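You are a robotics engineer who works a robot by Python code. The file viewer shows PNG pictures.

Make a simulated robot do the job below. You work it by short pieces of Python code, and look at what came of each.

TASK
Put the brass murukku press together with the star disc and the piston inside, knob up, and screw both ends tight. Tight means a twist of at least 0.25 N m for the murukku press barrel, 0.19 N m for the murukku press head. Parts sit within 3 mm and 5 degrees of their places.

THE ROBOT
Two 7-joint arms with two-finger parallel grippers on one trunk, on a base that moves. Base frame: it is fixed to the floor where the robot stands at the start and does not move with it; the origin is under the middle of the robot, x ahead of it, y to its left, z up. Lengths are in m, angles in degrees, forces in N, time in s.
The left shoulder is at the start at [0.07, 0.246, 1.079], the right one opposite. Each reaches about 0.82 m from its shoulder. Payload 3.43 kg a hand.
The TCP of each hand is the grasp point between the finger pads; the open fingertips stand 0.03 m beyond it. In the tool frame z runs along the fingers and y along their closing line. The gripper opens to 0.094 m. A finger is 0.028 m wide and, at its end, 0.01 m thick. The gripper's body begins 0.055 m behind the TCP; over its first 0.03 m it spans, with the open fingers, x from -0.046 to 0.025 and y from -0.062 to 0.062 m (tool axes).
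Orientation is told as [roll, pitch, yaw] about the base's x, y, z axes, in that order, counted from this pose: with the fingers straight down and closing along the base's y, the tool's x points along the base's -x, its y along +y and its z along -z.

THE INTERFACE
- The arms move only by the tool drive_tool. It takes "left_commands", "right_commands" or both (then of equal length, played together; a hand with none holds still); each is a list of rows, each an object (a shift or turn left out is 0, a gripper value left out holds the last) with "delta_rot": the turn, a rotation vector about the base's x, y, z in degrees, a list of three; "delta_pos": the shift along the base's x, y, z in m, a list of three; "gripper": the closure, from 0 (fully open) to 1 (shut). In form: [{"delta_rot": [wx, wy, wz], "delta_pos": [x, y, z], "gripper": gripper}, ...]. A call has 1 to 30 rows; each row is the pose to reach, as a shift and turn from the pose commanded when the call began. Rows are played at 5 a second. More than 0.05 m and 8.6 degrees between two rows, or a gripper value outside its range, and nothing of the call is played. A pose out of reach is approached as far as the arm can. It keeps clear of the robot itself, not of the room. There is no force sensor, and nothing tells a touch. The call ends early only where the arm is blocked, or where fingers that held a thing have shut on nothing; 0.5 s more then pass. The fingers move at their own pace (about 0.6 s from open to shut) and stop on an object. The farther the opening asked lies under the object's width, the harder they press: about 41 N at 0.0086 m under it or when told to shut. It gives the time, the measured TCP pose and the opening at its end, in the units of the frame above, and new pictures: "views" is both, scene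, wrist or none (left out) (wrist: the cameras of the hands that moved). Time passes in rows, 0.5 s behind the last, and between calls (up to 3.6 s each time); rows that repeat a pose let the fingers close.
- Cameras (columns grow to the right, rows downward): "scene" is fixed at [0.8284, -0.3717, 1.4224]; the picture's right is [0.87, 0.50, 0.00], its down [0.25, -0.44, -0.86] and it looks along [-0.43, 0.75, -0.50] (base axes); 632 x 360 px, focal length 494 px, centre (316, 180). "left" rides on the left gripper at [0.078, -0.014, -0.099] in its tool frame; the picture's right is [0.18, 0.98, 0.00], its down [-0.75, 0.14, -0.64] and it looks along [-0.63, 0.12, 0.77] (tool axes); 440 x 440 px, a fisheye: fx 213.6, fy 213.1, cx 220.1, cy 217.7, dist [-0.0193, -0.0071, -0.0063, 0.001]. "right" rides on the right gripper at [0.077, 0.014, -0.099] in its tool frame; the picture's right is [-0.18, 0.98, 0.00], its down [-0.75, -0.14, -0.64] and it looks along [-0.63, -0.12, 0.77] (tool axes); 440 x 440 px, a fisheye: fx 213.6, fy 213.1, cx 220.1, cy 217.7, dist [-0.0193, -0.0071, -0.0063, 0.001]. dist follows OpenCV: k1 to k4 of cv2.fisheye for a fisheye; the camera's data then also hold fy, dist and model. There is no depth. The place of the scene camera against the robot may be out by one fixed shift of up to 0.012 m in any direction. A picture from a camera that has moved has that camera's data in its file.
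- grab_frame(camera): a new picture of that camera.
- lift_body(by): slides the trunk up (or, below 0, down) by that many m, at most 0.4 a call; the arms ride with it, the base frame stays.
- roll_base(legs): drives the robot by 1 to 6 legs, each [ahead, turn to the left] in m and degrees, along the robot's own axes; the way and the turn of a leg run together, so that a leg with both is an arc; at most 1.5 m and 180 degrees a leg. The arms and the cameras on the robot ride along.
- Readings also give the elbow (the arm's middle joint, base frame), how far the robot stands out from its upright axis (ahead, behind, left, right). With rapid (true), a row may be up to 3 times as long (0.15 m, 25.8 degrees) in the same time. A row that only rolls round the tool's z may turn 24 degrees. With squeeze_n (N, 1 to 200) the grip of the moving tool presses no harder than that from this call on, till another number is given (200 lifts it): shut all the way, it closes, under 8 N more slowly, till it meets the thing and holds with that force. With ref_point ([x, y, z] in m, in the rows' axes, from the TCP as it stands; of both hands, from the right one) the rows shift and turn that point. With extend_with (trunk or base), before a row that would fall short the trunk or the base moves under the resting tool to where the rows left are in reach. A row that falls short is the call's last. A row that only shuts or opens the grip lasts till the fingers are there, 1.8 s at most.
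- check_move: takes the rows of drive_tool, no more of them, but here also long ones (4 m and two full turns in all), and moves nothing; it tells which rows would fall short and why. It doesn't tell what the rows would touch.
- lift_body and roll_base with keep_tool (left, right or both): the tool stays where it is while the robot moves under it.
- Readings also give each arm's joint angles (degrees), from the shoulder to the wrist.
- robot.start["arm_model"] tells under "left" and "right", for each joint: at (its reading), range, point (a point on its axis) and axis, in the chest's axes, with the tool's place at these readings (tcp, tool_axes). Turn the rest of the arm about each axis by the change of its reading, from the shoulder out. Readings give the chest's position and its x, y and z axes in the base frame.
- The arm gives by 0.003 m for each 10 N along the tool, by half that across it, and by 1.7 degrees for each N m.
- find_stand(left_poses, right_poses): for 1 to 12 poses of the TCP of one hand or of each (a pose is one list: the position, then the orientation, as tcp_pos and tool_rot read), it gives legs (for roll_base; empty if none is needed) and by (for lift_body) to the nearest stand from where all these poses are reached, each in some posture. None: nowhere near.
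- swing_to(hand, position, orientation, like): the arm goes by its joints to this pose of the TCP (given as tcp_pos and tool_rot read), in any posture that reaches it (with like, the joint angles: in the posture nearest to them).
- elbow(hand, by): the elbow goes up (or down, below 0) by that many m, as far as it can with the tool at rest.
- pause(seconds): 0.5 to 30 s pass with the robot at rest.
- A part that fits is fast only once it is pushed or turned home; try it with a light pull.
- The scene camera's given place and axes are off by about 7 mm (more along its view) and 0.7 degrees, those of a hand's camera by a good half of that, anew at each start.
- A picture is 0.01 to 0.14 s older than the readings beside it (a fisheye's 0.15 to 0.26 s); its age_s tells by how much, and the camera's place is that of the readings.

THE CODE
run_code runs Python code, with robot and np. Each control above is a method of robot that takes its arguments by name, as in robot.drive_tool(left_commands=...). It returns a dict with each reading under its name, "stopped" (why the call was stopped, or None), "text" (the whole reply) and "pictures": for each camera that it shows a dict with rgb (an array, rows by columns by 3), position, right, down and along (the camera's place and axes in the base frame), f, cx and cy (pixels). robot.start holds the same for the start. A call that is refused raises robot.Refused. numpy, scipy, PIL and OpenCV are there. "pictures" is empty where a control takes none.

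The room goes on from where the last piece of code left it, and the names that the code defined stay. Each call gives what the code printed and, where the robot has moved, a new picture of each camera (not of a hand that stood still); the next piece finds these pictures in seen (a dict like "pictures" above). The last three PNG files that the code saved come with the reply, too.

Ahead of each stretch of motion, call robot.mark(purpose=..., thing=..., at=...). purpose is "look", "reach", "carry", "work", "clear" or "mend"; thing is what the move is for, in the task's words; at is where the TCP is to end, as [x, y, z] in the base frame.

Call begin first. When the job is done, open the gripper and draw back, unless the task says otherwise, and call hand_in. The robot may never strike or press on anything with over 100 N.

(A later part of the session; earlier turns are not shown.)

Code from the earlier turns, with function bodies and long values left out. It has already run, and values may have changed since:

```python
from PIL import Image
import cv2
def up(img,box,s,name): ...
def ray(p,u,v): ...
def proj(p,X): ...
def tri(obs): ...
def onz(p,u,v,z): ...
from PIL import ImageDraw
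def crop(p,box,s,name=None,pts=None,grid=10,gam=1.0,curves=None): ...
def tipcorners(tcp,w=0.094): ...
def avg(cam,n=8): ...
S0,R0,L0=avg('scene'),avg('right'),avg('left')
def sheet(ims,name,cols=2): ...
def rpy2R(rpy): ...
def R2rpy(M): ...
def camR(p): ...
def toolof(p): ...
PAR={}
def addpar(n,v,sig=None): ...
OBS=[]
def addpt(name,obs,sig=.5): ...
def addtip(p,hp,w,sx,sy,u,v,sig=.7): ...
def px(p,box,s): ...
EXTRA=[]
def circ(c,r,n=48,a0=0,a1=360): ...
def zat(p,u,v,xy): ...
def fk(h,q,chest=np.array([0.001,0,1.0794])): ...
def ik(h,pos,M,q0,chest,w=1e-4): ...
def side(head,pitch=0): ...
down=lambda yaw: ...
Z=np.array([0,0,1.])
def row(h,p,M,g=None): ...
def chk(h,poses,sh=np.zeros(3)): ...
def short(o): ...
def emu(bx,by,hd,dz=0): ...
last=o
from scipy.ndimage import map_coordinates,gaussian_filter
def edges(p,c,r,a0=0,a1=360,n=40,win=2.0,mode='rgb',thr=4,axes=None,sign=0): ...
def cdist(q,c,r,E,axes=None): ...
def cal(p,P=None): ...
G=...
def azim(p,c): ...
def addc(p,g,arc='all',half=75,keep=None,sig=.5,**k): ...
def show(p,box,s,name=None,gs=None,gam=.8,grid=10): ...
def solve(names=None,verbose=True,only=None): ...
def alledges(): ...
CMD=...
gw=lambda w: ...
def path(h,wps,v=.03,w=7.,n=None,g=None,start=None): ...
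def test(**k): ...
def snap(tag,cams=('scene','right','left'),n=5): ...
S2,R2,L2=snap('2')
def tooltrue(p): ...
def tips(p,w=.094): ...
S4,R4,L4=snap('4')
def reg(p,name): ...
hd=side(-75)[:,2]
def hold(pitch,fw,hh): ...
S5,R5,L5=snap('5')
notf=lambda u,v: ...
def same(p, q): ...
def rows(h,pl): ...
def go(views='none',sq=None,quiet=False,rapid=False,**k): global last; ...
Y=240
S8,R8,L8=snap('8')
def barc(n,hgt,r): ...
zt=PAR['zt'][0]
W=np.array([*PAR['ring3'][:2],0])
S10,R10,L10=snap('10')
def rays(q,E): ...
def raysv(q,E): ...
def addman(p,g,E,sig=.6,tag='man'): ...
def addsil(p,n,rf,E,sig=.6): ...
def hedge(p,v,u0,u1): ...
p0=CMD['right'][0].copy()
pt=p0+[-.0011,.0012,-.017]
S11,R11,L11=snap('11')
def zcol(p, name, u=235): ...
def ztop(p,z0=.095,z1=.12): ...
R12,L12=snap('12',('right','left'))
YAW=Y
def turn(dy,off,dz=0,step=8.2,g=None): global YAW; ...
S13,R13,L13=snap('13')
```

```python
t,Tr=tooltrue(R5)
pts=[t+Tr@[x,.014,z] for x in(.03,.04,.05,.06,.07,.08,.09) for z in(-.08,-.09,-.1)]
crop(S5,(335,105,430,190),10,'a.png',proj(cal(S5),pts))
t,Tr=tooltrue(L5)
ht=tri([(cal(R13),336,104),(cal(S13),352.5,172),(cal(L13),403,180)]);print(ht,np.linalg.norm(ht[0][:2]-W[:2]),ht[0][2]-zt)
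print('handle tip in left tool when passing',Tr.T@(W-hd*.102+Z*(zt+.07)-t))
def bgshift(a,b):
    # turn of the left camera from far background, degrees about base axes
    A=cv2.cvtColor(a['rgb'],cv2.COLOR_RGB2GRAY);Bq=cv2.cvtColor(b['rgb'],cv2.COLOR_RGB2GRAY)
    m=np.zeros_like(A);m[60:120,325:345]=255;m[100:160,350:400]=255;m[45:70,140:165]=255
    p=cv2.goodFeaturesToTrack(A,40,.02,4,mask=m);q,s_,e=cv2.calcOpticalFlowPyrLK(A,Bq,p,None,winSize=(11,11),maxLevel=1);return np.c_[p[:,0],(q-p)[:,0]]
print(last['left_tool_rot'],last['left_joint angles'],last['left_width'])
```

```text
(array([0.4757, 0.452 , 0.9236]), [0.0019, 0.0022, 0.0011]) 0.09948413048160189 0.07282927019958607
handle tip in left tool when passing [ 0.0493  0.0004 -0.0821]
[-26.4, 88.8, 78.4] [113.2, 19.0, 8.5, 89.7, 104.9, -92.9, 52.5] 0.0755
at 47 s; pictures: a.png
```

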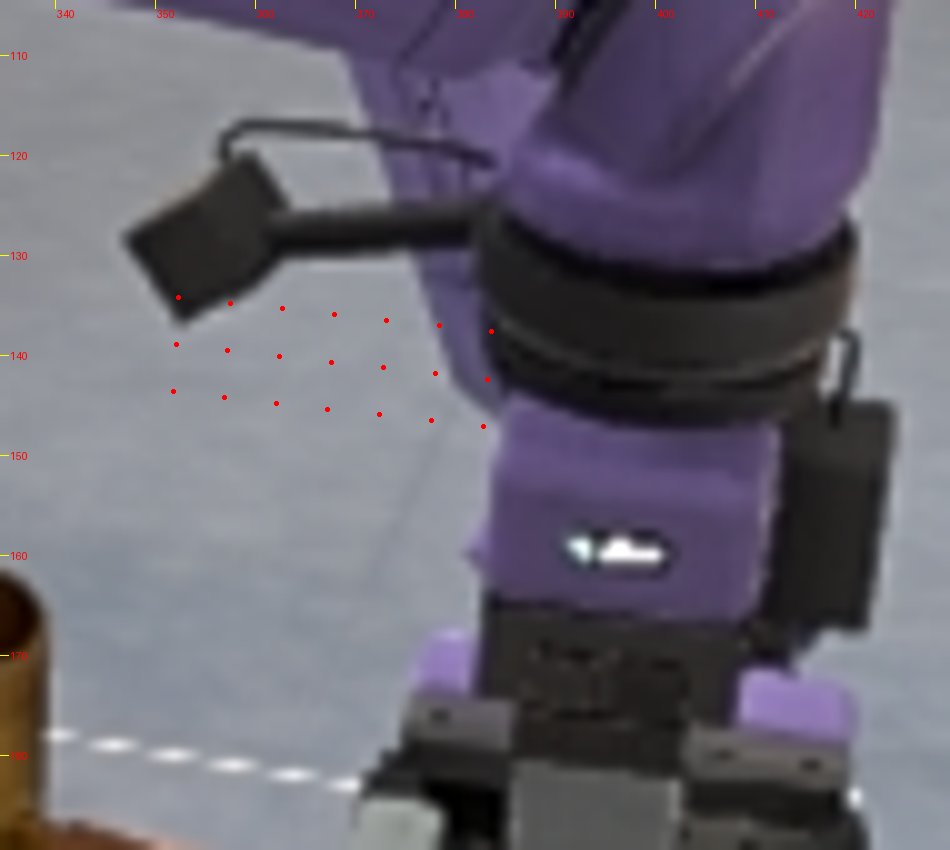

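```python
def handle_ang(p):
    # direction of the handle in the right hand's tool frame, from the wood's pixels
    f=p['flt'];m=(f[...,0]>1.32*f[...,1])&(f[...,0]>70)&(f[...,2]>.3*f[...,0])&(f[...,2]<.75*f[...,0]);vs,us=np.nonzero(m)
    q=cal(p);t,Tr=tooltrue(p);d=raysv(q,np.c_[us,vs]+.01);X=q['position']+d*((zt+.07-q['position'][2])/d[:,2])[:,None]
    r=np.linalg.norm(X[:,:2]-W[:2],axis=1);k=(r>.055)&(r<.095)&(d[:,2]<0)
    return (round(float(np.degrees(np.angle(np.mean((X[k,0]-W[0]+1j*(X[k,1]-W[1]))/r[k])))),1),int(k.sum())) if k.sum() else None
print(handle_ang(R12),handle_ang(R13))
pl=turn(-133,(-.002,0),-.0008);print(test(right=pl))
go(right=pl)
S14,R14,L14=snap('14');same(L14,L10)
print(ztop(L14),handle_ang(R14))
sheet([zcol(L12,'12'),zcol(L13,'13'),zcol(L14,'14')],'a.png',3)
```

```text
(-30.4, 1772) (168.2, 1511)
every row is in reach
right t 51.1 [0.5707, 0.4332, 0.9675] [0.4, 0.0, -83.0] err mm [ 0.1 -1.4  2.2] deg [ 0.05 -0.4   0.  ] w 0.0635 q [127.3, -18.4, 41.3, 55.8, 2.0, -87.8, 162.6] chest z 1.0796
right cam-tool [0.5728 0.4331 0.9678] err mm [ 2.2 -1.5  2.5] deg [-0.06 -0.3  -0.04]
left cam-tool [0.5679 0.4513 0.8706] err mm [ 0.4 -2.   0.8] deg [ 0.11  0.13 -0.16]
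[110.5 110.4 110.4 110.8 110.4 110.3 110.3 110.4 110.4 110.3 110.3 115.  115.3] (20.4, 1830)
at 51 s; pictures: scene, right, left, a.png
```

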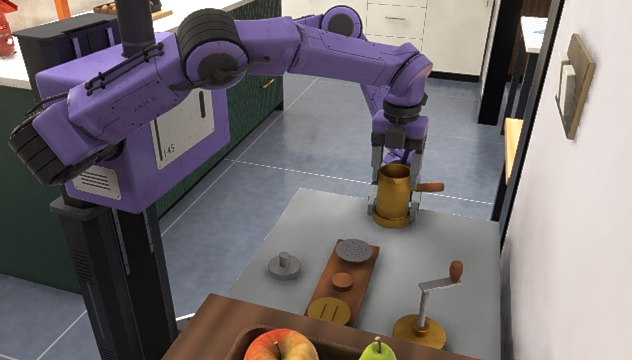

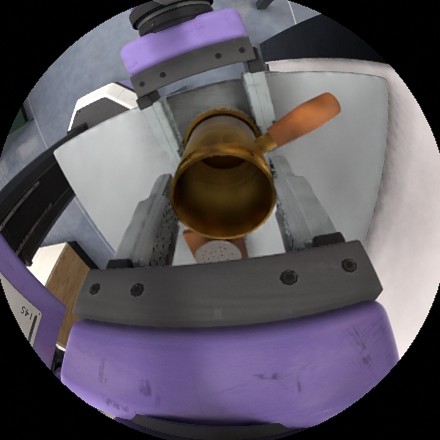

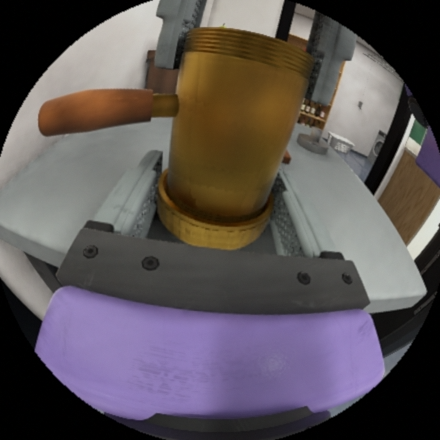

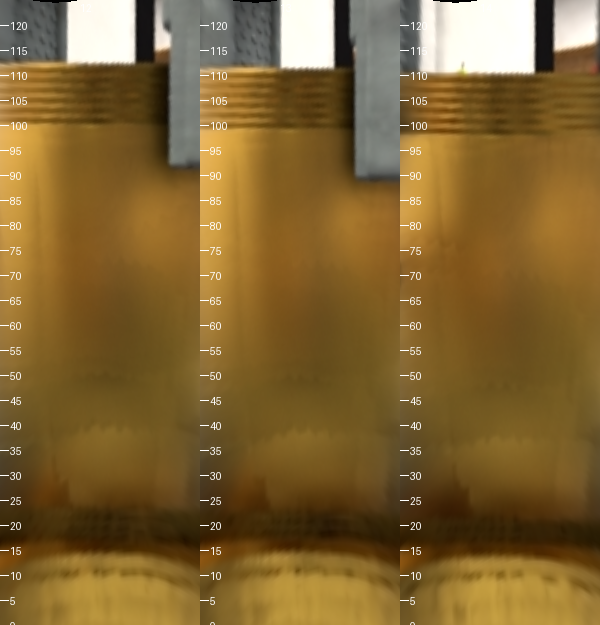

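```python
def rewind(to,off,wopen,dz=0,shift=np.zeros(3)):
    global YAW
    ax=CMD['right'][0]+down(YAW)@np.array([off[0],off[1],0])+Z*dz+shift
    pl=[(*CMD['right'],gw(wopen)),(ax,down(YAW+7),None)];dy=to-YAW-7;n=int(np.ceil(dy/21))+1
    wv=np.ones(n);wv[0]=.7;wv[-1]=.4;s=np.cumsum(wv)/wv.sum()
    pl+=[(ax,down(YAW+7+dy*k),None) for k in s];YAW=to;return pl
go(right=rewind(240,(-.002,0),.078))
go(right=[(*CMD['right'],1.0)],sq=13)
R15,=snap('15',('right',),3)
go(right=turn(-160,(0,0),-.0009,step=14))
R16,L16=snap('16',('right','left'),3);same(L16,L10)
print(ztop(L16))
sheet([crop(R15,(90,30,380,280),2),crop(R16,(90,30,380,280),2)],'a.png')
```

```text
right t 55.6 [0.5719, 0.4316, 0.9655] [-0.1, -0.1, -119.8] err mm [ 1.1 -1.   0.2] deg [-0.04  0.14  0.2 ] w 0.0774 q [92.4, -6.6, 102.0, 55.7, -50.1, -126.1, -126.1] chest z 1.0777
right t 57.1 [0.572, 0.4322, 0.9652] [0.3, -0.2, -119.8] err mm [ 1.2 -0.4 -0.1] deg [-0.32 -0.16  0.2 ] w 0.0636 q [91.1, -6.9, 103.6, 55.7, -51.5, -127.6, -125.3] chest z 1.0778
right cam-tool [0.5733 0.4321 0.9657] err mm [ 2.5 -0.5  0.4] deg [-0.23 -0.    0.18]
right t 60.1 [0.5722, 0.4317, 0.9652] [-0.2, -0.1, 79.9] err mm [ 1.4 -0.9  0.8] deg [ 0.06 -0.21 -0.1 ] w 0.0637 q [110.4, -7.2, 72.1, 56.4, -30.1, -102.7, 18.8] chest z 1.0776
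right cam-tool [0.5719 0.4307 0.9659] err mm [ 1.1 -1.9  1.5] deg [ 0.03 -0.33 -0.16]
left cam-tool [0.5676 0.4511 0.8702] err mm [ 0.2 -2.2  0.4] deg [ 0.2  -0.08 -0.32]
[108.7 109.3 109.3 110.8 109.5 109.8 109.6 109.6 109.6 109.7 109.5 115.1 115.6]
at 60 s; pictures: scene, right, left, a.png
```

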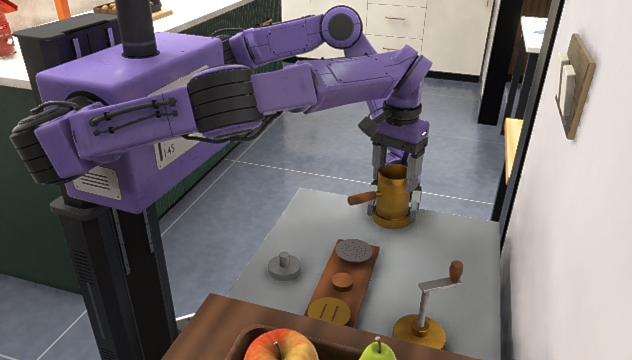

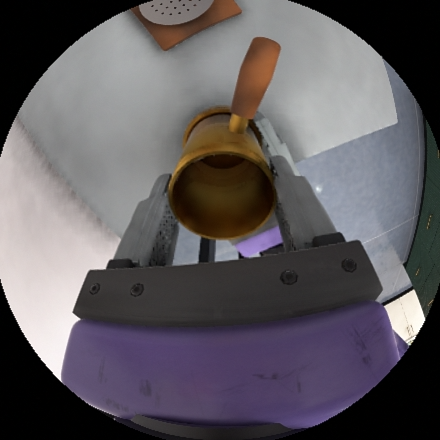

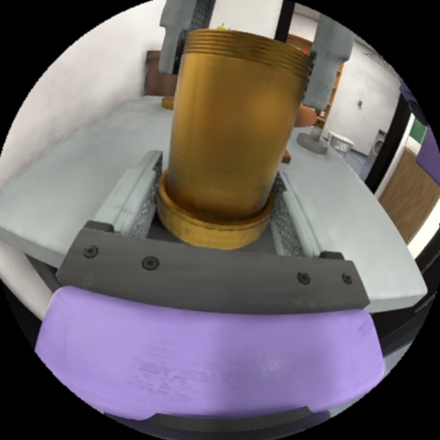

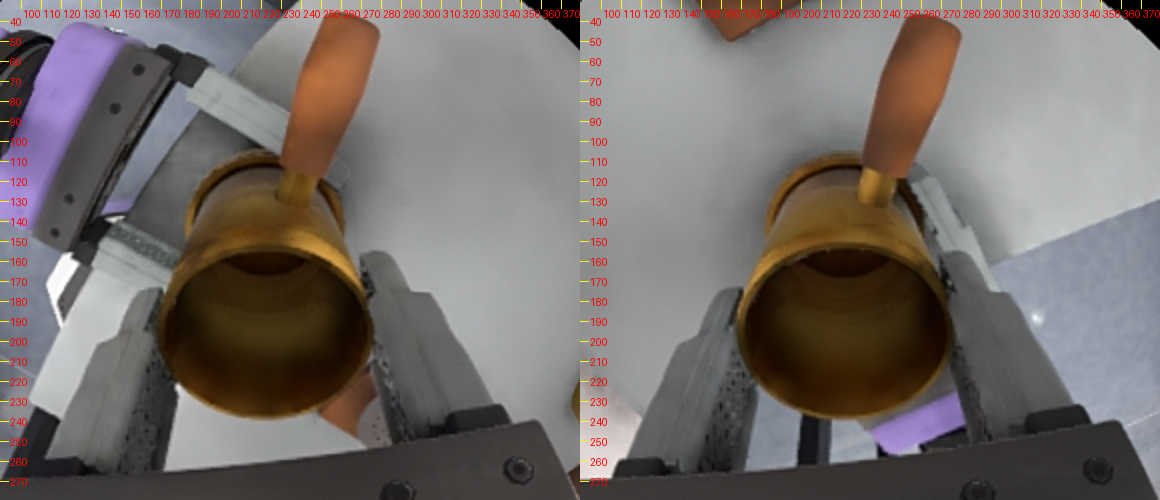

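```python
go(right=turn(-163,(0,0),-.0009,step=12))
print(last['left_tool_rot'],last['left_joint angles'])
R17,L17=snap('17',('right','left'),3);same(L17,L10)
print(ztop(L17))
sheet([crop(R16,(90,20,380,280),2,grid=0),crop(R17,(90,20,380,280),2,grid=0),crop(L16,(140,160,285,260),4,grid=0),crop(L17,(140,160,285,260),4,grid=0)],'a.png')
```

```text
right t 63.6 [0.571, 0.4331, 0.9644] [0.6, -0.1, -83.5] err mm [0.2 0.5 0.9] deg [-0.03 -0.61 -0.5 ] w 0.0637 q [127.6, -18.7, 40.4, 56.5, 2.4, -86.6, 162.4] chest z 1.0783
[-1.6, 88.9, 103.2] [113.1, 19.1, 8.6, 89.5, 104.7, -93.1, 53.2]
right cam-tool [0.5721 0.433  0.9652] err mm [1.3 0.4 1.7] deg [-0.07 -0.46 -0.47]
left cam-tool [0.5672 0.4519 0.8703] err mm [-0.2 -1.3  0.5] deg [ 0.05  0.   -0.14]
[108.5 108.4 108.5 110.8 108.6 108.4 108.4 108.5 108.4 108.4 108.5 114.9 115.2]
at 64 s; pictures: scene, right, left, a.png
```

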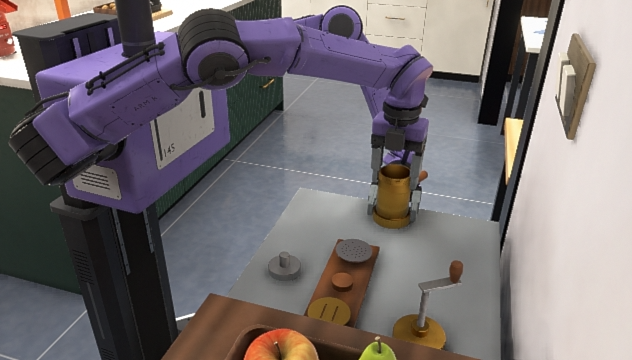

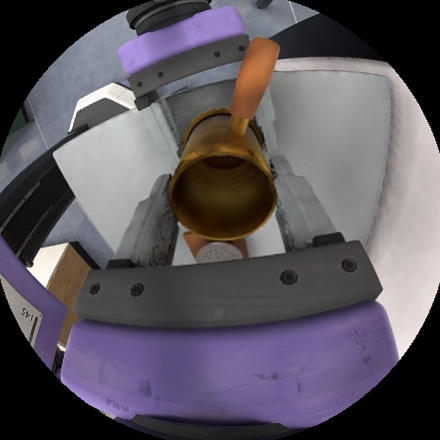

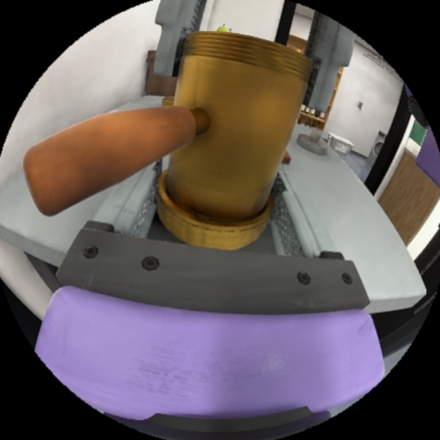

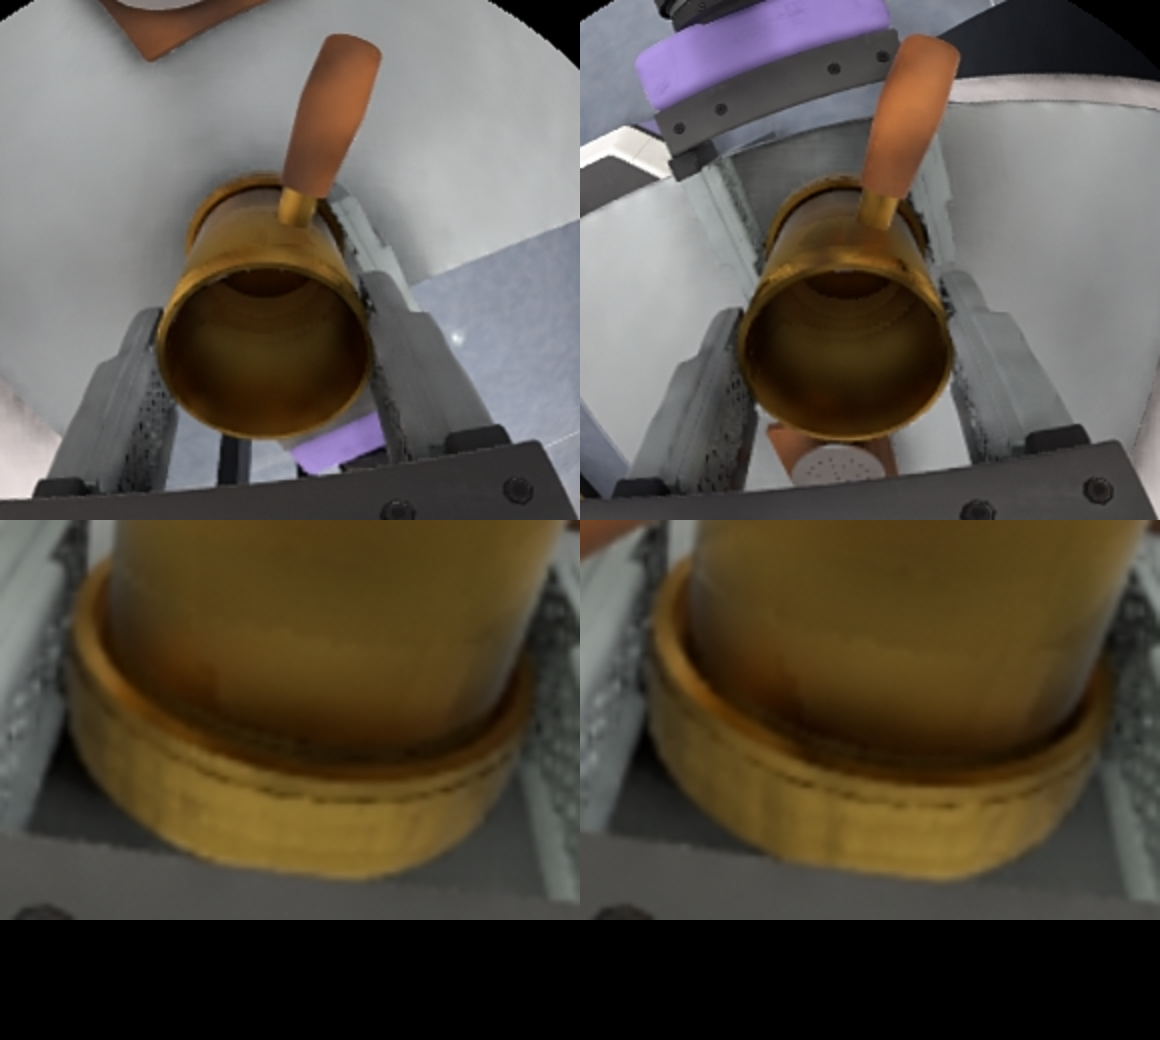

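```python
go(right=rewind(240,(0,0),.078)+[(CMD['right'][0],down(240),1.0)],sq=13)
R18,=snap('18',('right',),3)
go(right=turn(-110,(0,0),-.0006,step=10))
print(last['left_tool_rot'],last['left_joint angles'])
R19,L19=snap('19',('right','left'),3);same(L19,L10)
print(ztop(L19))
sheet([crop(R18,(90,20,380,250),2,grid=0),crop(R19,(90,20,380,250),2,grid=0),crop(L17,(140,160,285,260),4,grid=0),crop(L19,(140,160,285,260),4,grid=0)],'a.png')
```

```text
right t 69.3 [0.5727, 0.4326, 0.9639] [-0.1, -0.2, -119.9] err mm [1.9 0.  0.4] deg [-0.12  0.19  0.1 ] w 0.0638 q [90.3, -6.8, 103.9, 55.9, -52.3, -127.4, -125.3] chest z 1.0827
right cam-tool [0.5735 0.4311 0.9649] err mm [ 2.7 -1.5  1.4] deg [-0.2   0.05  0.02]
right t 72.3 [0.5721, 0.4318, 0.9629] [-0.1, -0.1, 130.0] err mm [ 1.3 -0.8  0. ] deg [ 0.14 -0.01 -0.  ] w 0.0638 q [104.0, -5.7, 82.1, 56.6, -38.2, -109.2, -26.0] chest z 1.0802
[3.5, 88.7, 108.2] [113.1, 19.0, 8.6, 89.4, 104.7, -93.0, 53.3]
right cam-tool [0.5722 0.4314 0.9631] err mm [ 1.4 -1.2  0.2] deg [ 0.26 -0.2  -0.1 ]
left cam-tool [0.5687 0.4513 0.8701] err mm [ 1.2 -1.9  0.3] deg [ 0.07  0.08 -0.22]
[107.9 107.9 108.  110.9 108.  107.9 108.  108.  108.  107.9 108.  107.2 107.2]
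at 72 s; pictures: scene, right, left, a.png
```

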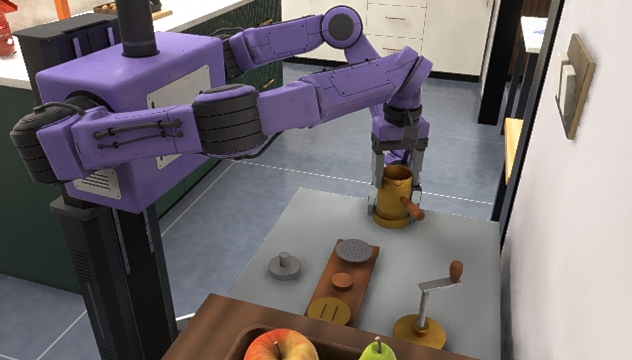

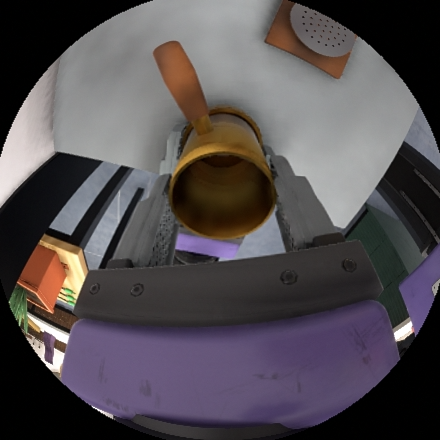

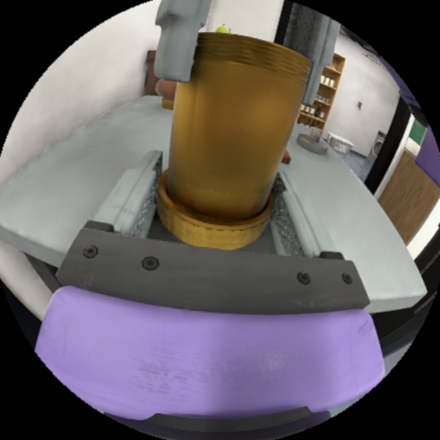

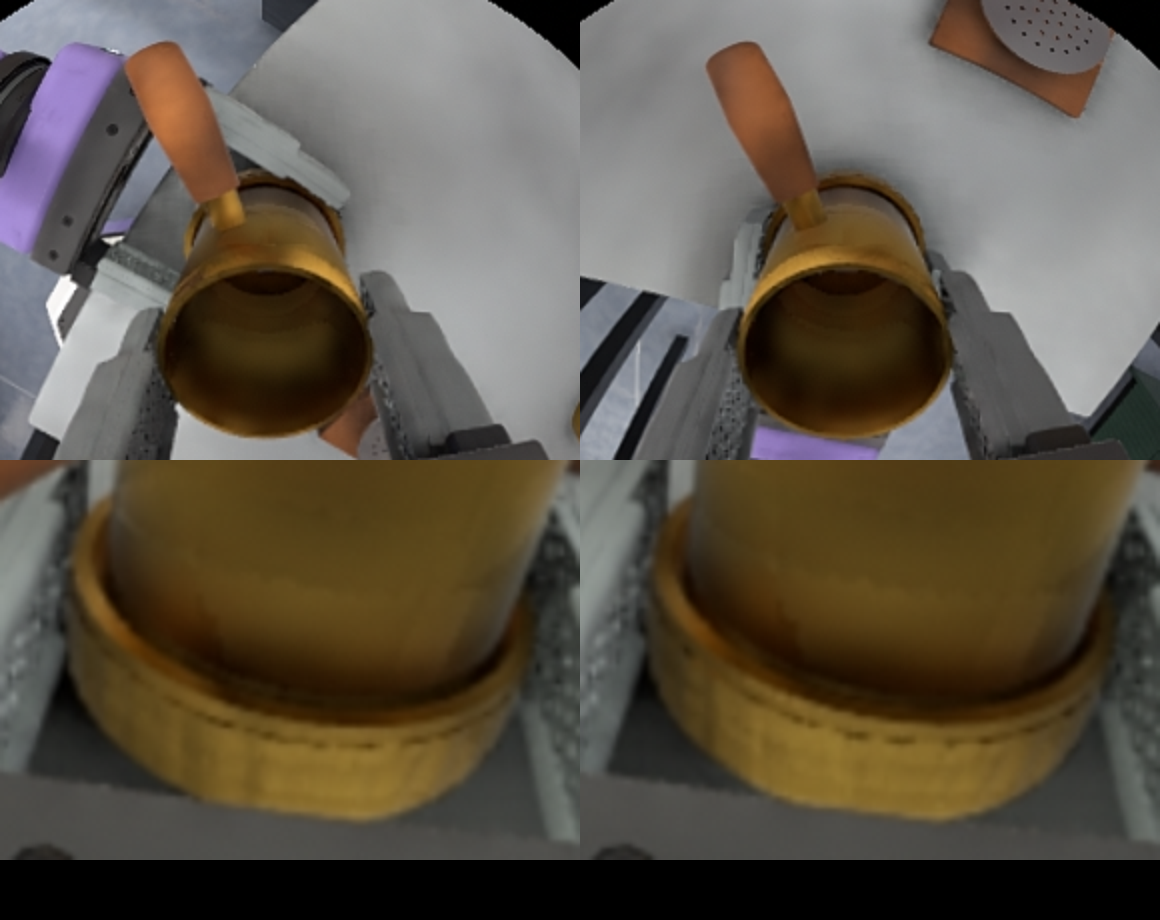

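```python
go(right=turn(-110,(0,0),-.0006,step=10))
print(last['left_tool_rot'],last['left_joint angles'])
R20,L20=snap('20',('right','left'),3);same(L20,L10)
print(ztop(L20))
sheet([crop(R19,(90,20,380,250),2,grid=0),crop(R20,(90,20,380,250),2,grid=0),crop(L19,(140,160,285,260),4,grid=0),crop(L20,(140,160,285,260),4,grid=0)],'a.png')
```

```text
right t 75.1 [0.5718, 0.4317, 0.9624] [-0.2, -0.1, 19.9] err mm [ 1.  -0.9  0.1] deg [-0.15 -0.16 -0.1 ] w 0.0634 q [116.6, -10.1, 61.1, 56.3, -20.3, -96.0, 72.4] chest z 1.0783
[-12.3, 88.9, 92.5] [113.2, 19.0, 8.6, 89.5, 104.7, -93.1, 53.0]
right cam-tool [0.5712 0.4317 0.9641] err mm [ 0.3 -0.9  1.8] deg [-0.19 -0.16 -0.19]
left cam-tool [0.5675 0.4504 0.8707] err mm [ 0.1 -2.8  0.9] deg [ 0.15 -0.2  -0.24]
[107.2 106.9 106.8 106.5 106.7]
at 75 s; pictures: scene, right, left, a.png
```

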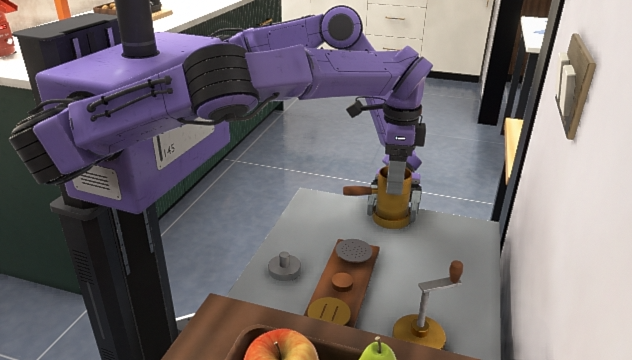

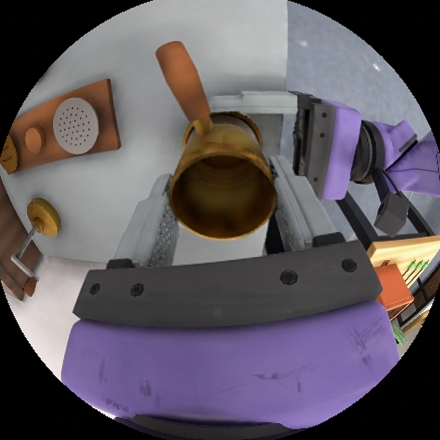

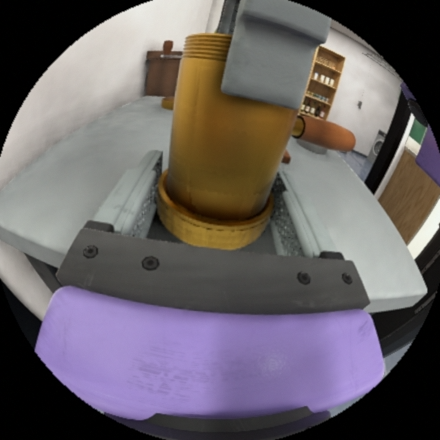

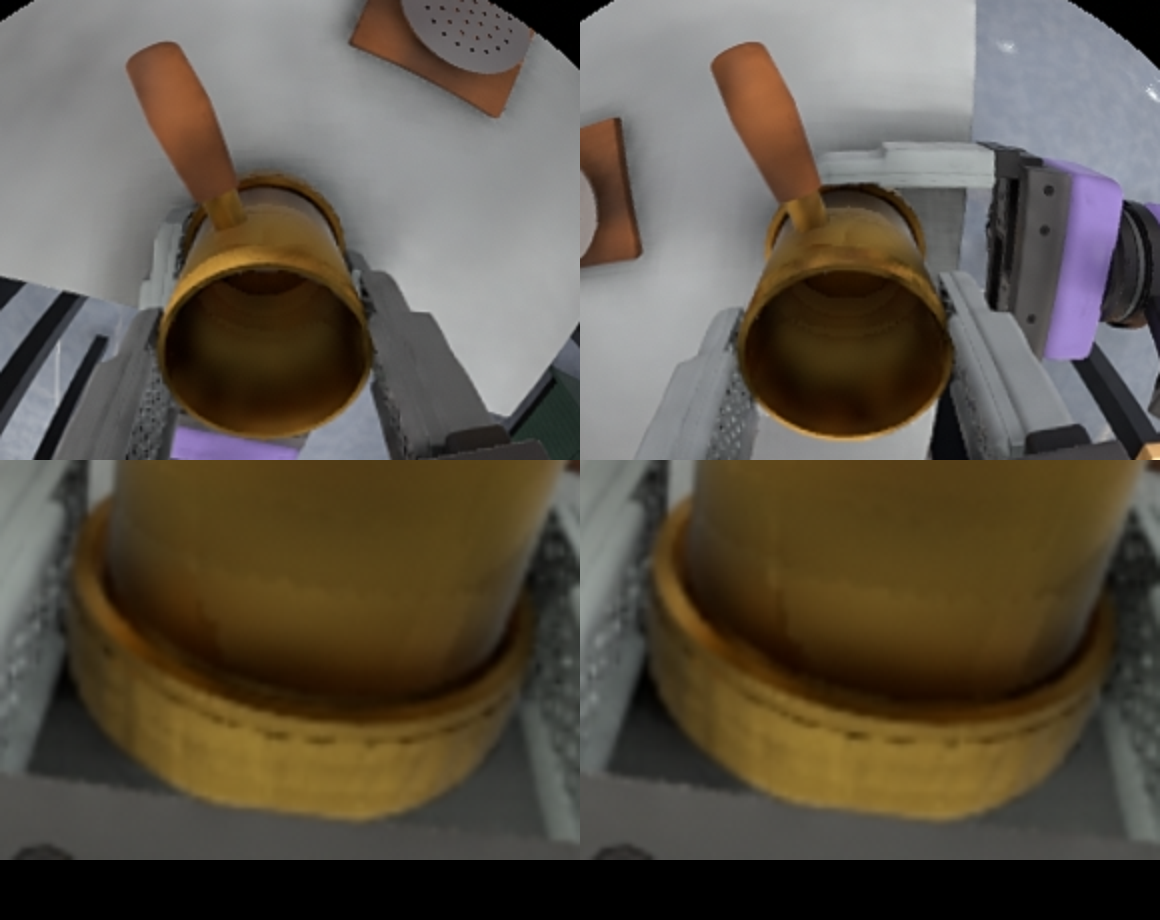

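```python
go(right=turn(-90,(0,0),-.0004,step=8))
print(last['left_tool_rot'],last['left_joint angles'])
R21,L21=snap('21',('right','left'),3);same(L21,L10)
print(ztop(L21))
sheet([crop(R20,(60,20,350,250),2,grid=0),crop(R21,(60,20,350,250),2,grid=0),crop(L20,(140,160,285,260),4,grid=0),crop(L21,(140,160,285,260),4,grid=0)],'a.png')
```

```text
right t 78.1 [0.5718, 0.434, 0.9626] [0.2, 0.0, -69.4] err mm [1.  1.4 0.7] deg [ 0.07 -0.19  0.6 ] w 0.064 q [126.3, -17.5, 42.8, 56.4, -0.3, -87.4, 149.8] chest z 1.0783
[0.3, 88.8, 104.4] [113.0, 18.9, 8.7, 88.9, 104.3, -93.4, 53.9]
right cam-tool [0.5729 0.4327 0.9638] err mm [2.1 0.1 1.9] deg [ 0.07 -0.14  0.55]
left cam-tool [0.567  0.4515 0.8712] err mm [-0.4 -1.7  1.4] deg [ 0.06  0.03 -0.8 ]
[106.5 106.6 110.  110.7 106.7 106.7 106.6 106.7 106.7 106.6 106.6 114.4 106.7 115. ]
at 78 s; pictures: scene, right, left, a.png
```

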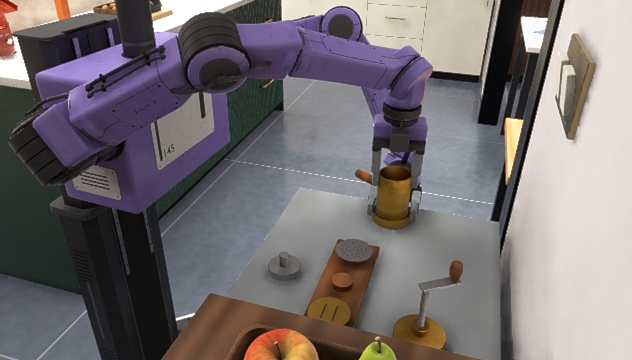

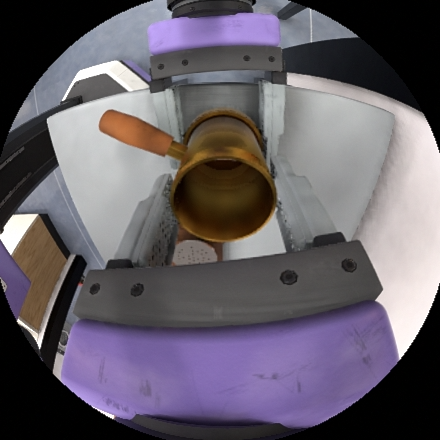

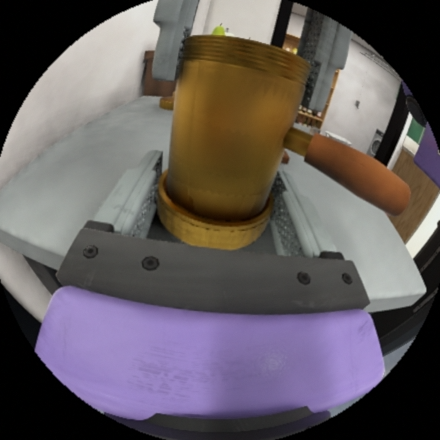

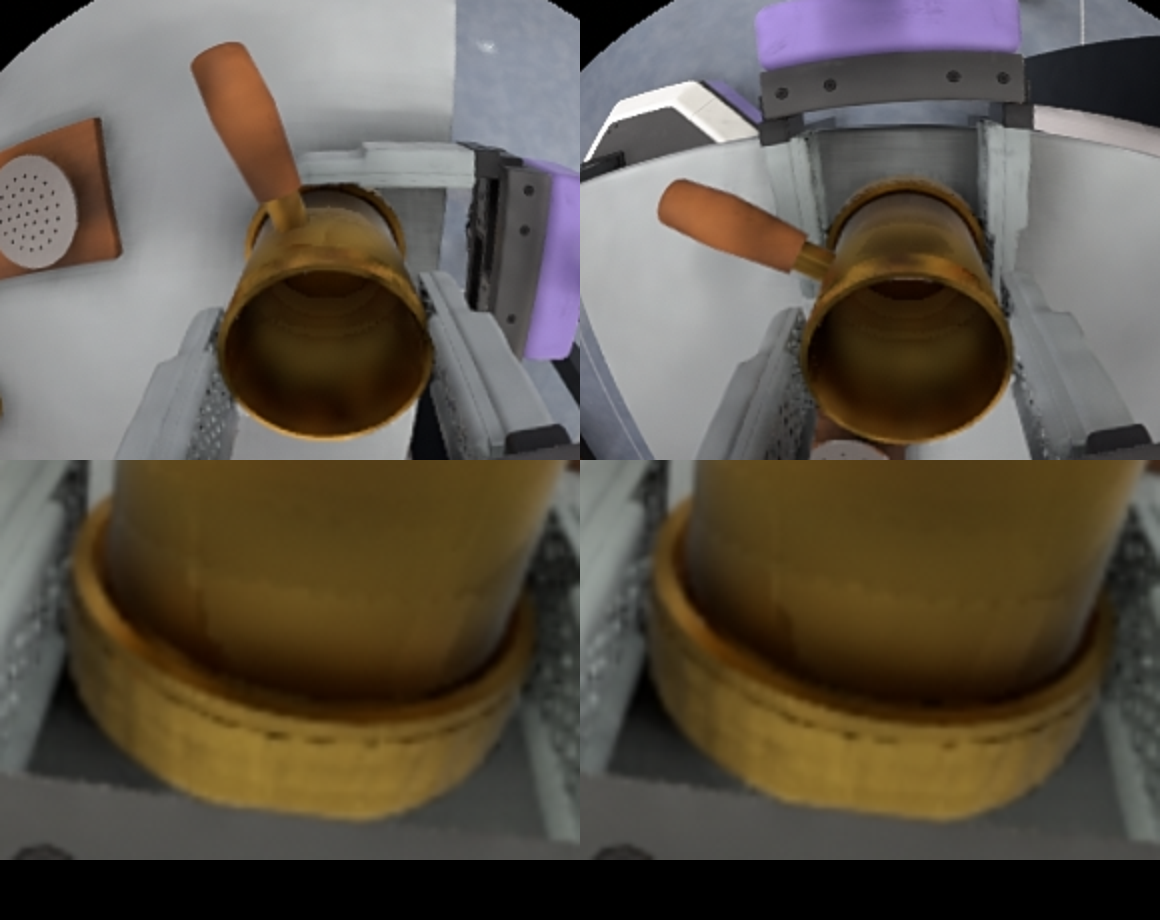

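```python
def camturn(a,b,boxes):
    A=cv2.cvtColor(a['rgb'],cv2.COLOR_RGB2GRAY);Bq=cv2.cvtColor(b['rgb'],cv2.COLOR_RGB2GRAY)
    m=np.zeros_like(A)
    for x0,y0,x1,y1 in boxes:m[y0:y1,x0:x1]=255
    Bq=np.clip(Bq*(np.median(A[m>0])/np.median(Bq[m>0])),0,255).astype(np.uint8)
    p=cv2.goodFeaturesToTrack(A,40,.05,4,mask=m);q,s_,e=cv2.calcOpticalFlowPyrLK(A,Bq,p,None,winSize=(11,11),maxLevel=1)
    c=cal(a);d0=raysv(c,p[:,0]);d1=raysv(c,q[:,0]);dy=np.degrees(np.angle((d0[:,0]+1j*d0[:,1])/(d1[:,0]+1j*d1[:,1])))
    return np.round(np.percentile(dy,[25,50,75]),2)
bx=[(305,105,332,116),(355,98,366,112)]
for p in(L8,L12,L14,L16,L17,L19,L21):print(p['name'],camturn(L17,p,bx),camturn(L17,p,[(385,90,420,150)]))
g=robot.grab_frame(camera='left')['pictures']['left'];g['cam']='left';print(camturn(L17,g,bx))
```

```text
L8 [0.22 0.26 0.31] [3.9  6.9  9.69]
L12 [0.08 0.11 0.11] [0.09 0.11 0.13]
L14 [-0.05 -0.04 -0.03] [-0.03 -0.03 -0.03]
L16 [-0.16 -0.15 -0.14] [-0.16 -0.14 -0.13]
L17 [-0.  0. -0.] [-0. -0.  0.]
L19 [-0.13 -0.13 -0.13] [-0.14 -0.11 -0.1 ]
L21 [-0.83 -0.77 -0.74] [-0.77 -0.72 -0.69]
[-0.83 -0.76 -0.74]
at 78 s; pictures: none, as the robot has not moved
```

```python
sheet([crop(R2,(0,75,120,230),6,gam=.8),crop(R20,(0,185,75,310),7,gam=.8)],'a.png')
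sheet([crop(L8,(150,30,215,120),10,gam=.8),crop(R11,(365,195,440,280),9,gam=.8)],'b.png')
crop(R4,(0,90,95,200),9,'c.png',gam=.8)
```

```text
at 78 s; pictures: a.png, b.png, c.png
```

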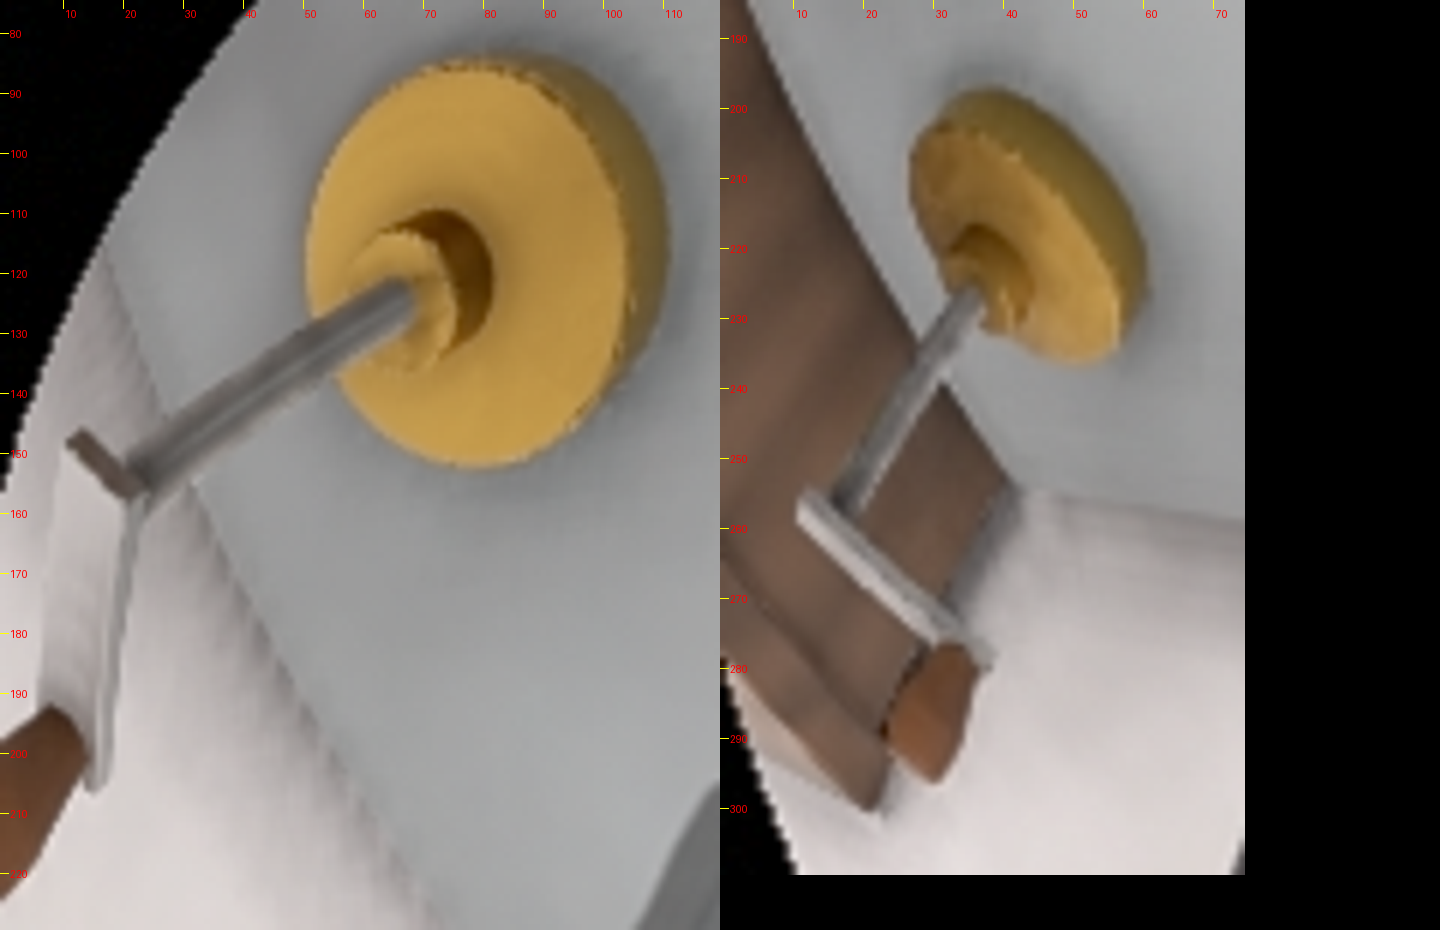

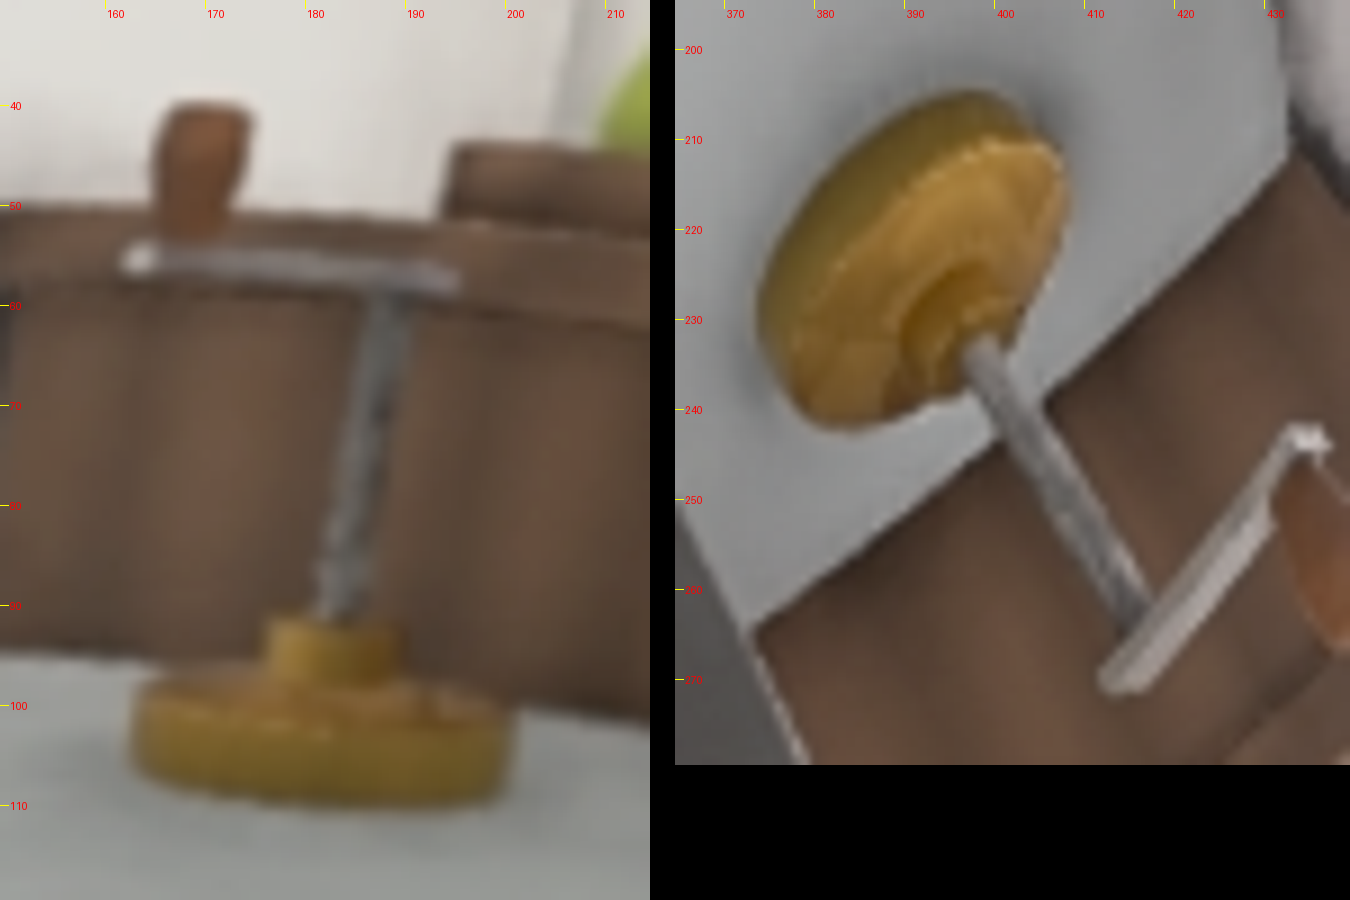

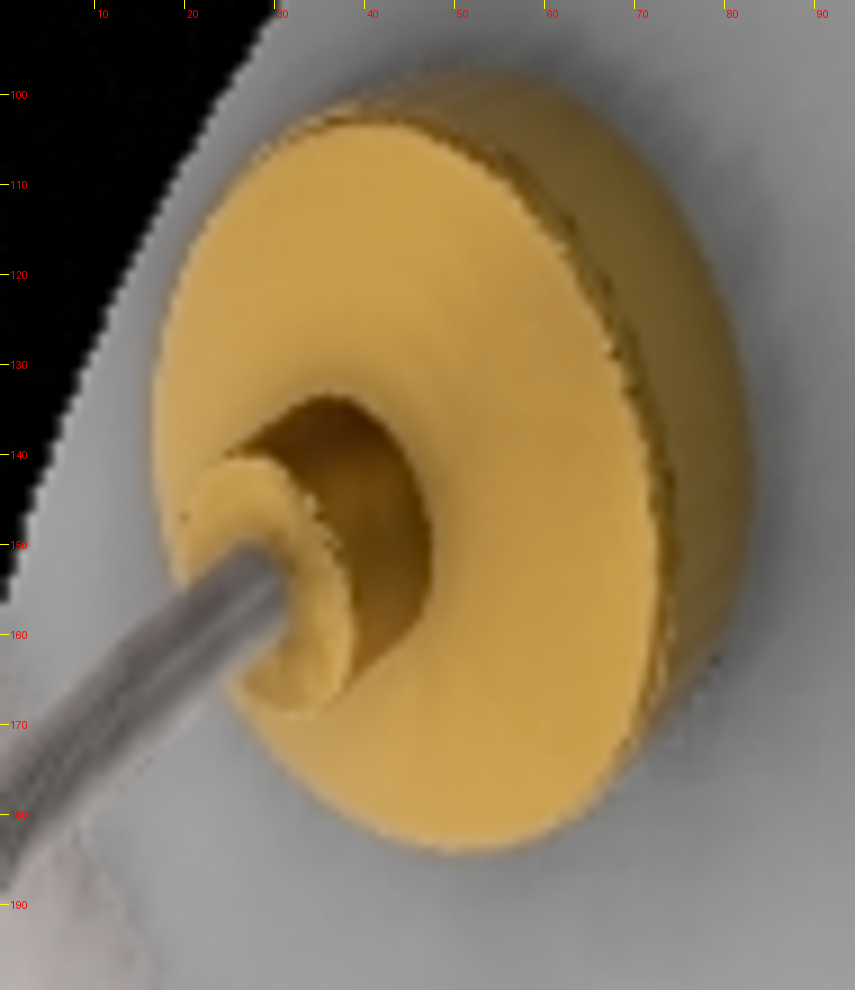

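```python
addpar('boss',[.012,.028]);addpar('crank',[.106,.84,.008,.053,.007,.004]);addpar('ck',[.045,.135])
G['bosstop']=lambda P:([*P['head'],P['zt'][0]+P['boss'][1]],P['boss'][0]);G['bossbot']=lambda P:([*P['head'],P['zt'][0]+P['headd'][1]],P['boss'][0])
def cpt(e,s,low=0):
    def f(P):
        z,a,b,l,w,th=P['crank'];d=np.array([np.cos(a),np.sin(a)]);n=np.array([-d[1],d[0]]);return np.r_[P['head']+d*(l if e>0 else -b)+n*w*s,P['zt'][0]+z-low*th]
    return f
def kpt(P):
    a=P['crank'][1];return np.r_[P['head']+P['ck'][0]*np.array([np.cos(a),np.sin(a)]),P['zt'][0]+P['ck'][1]]
sb=px(S0,(380,220),8);r=px(R2,(0,75),6);l=px(L8,(150,30),10);l2=px(L2,(160,10),5)
for ob,fn in[(sb(305,509),cpt(-1,1)),(sb(348,564),cpt(-1,-1)),(sb(654,499),cpt(1,-1)),(r(65,440),cpt(-1,-1)),(r(82,427),cpt(-1,-1,1)),(r(124,500),cpt(-1,1)),(r(88,797),cpt(1,1)),(sb(614,348),kpt),(l(210,104),kpt),(l2(716,47),kpt),(l(460,270),cpt(-1,1)),(l(124,249),cpt(1,-1))]:
    OBS.append((ob[0],fn,np.array(ob[1:]),.6,'crank'))
for it in range(2):
    for p in(R2,R4):addc(p,'bosstop','near',70,mode='g',sign=-1,win=3);addc(p,'bossbot','near',70,mode='g',sign=1,win=3)
    addc(S0,'bossbot','near',60,mode='g',sign=1)
    solve(['boss','crank','ck','head','headd'],it==1)
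print('crank dir',np.degrees(PAR['crank'][1]))
# finger section, seen from the left camera while the right hand grips the barrel
t,Tr=tooltrue(R21);t=np.array([W[0],W[1],t[2]])
pts=[t+Tr@[.014,s*(.032+k),z] for s in(-1,1) for k in(0,.005,.01,.015) for z in(.03,.02,.01,0,-.01)]
crop(L21,(135,0,365,125),6,'a.png',proj(cal(L21),pts))
t,Tr=tooltrue(L5)
pts=[t+Tr@[.014,(.0377+k),z] for k in(0,.005,.01,.015) for z in np.arange(.03,-.061,-.01)]
crop(R5,(185,70,355,230),7,'b.png',proj(cal(R5),pts+[t+Tr@[x,y,-.055] for x in(-.025,0,.025) for y in(-.02,0,.02)]))
```

```text
rms 0.85
rms 0.86
boss [10.7 29.3] +- [0.1 0.3]
crank [106.2 774.9   8.9  51.2   7.    3.5] +- [ 0.3 10.7  0.4  0.7  0.3  0.7]
ck [ 42.7 136.4] +- [0.6 0.7]
head [722.7 152.8] +- [0.1 0.1]
headd [37.  16.5] +- [0.1 0.2]
crank dir 44.39936080827002
at 78 s; pictures: a.png, b.png
```

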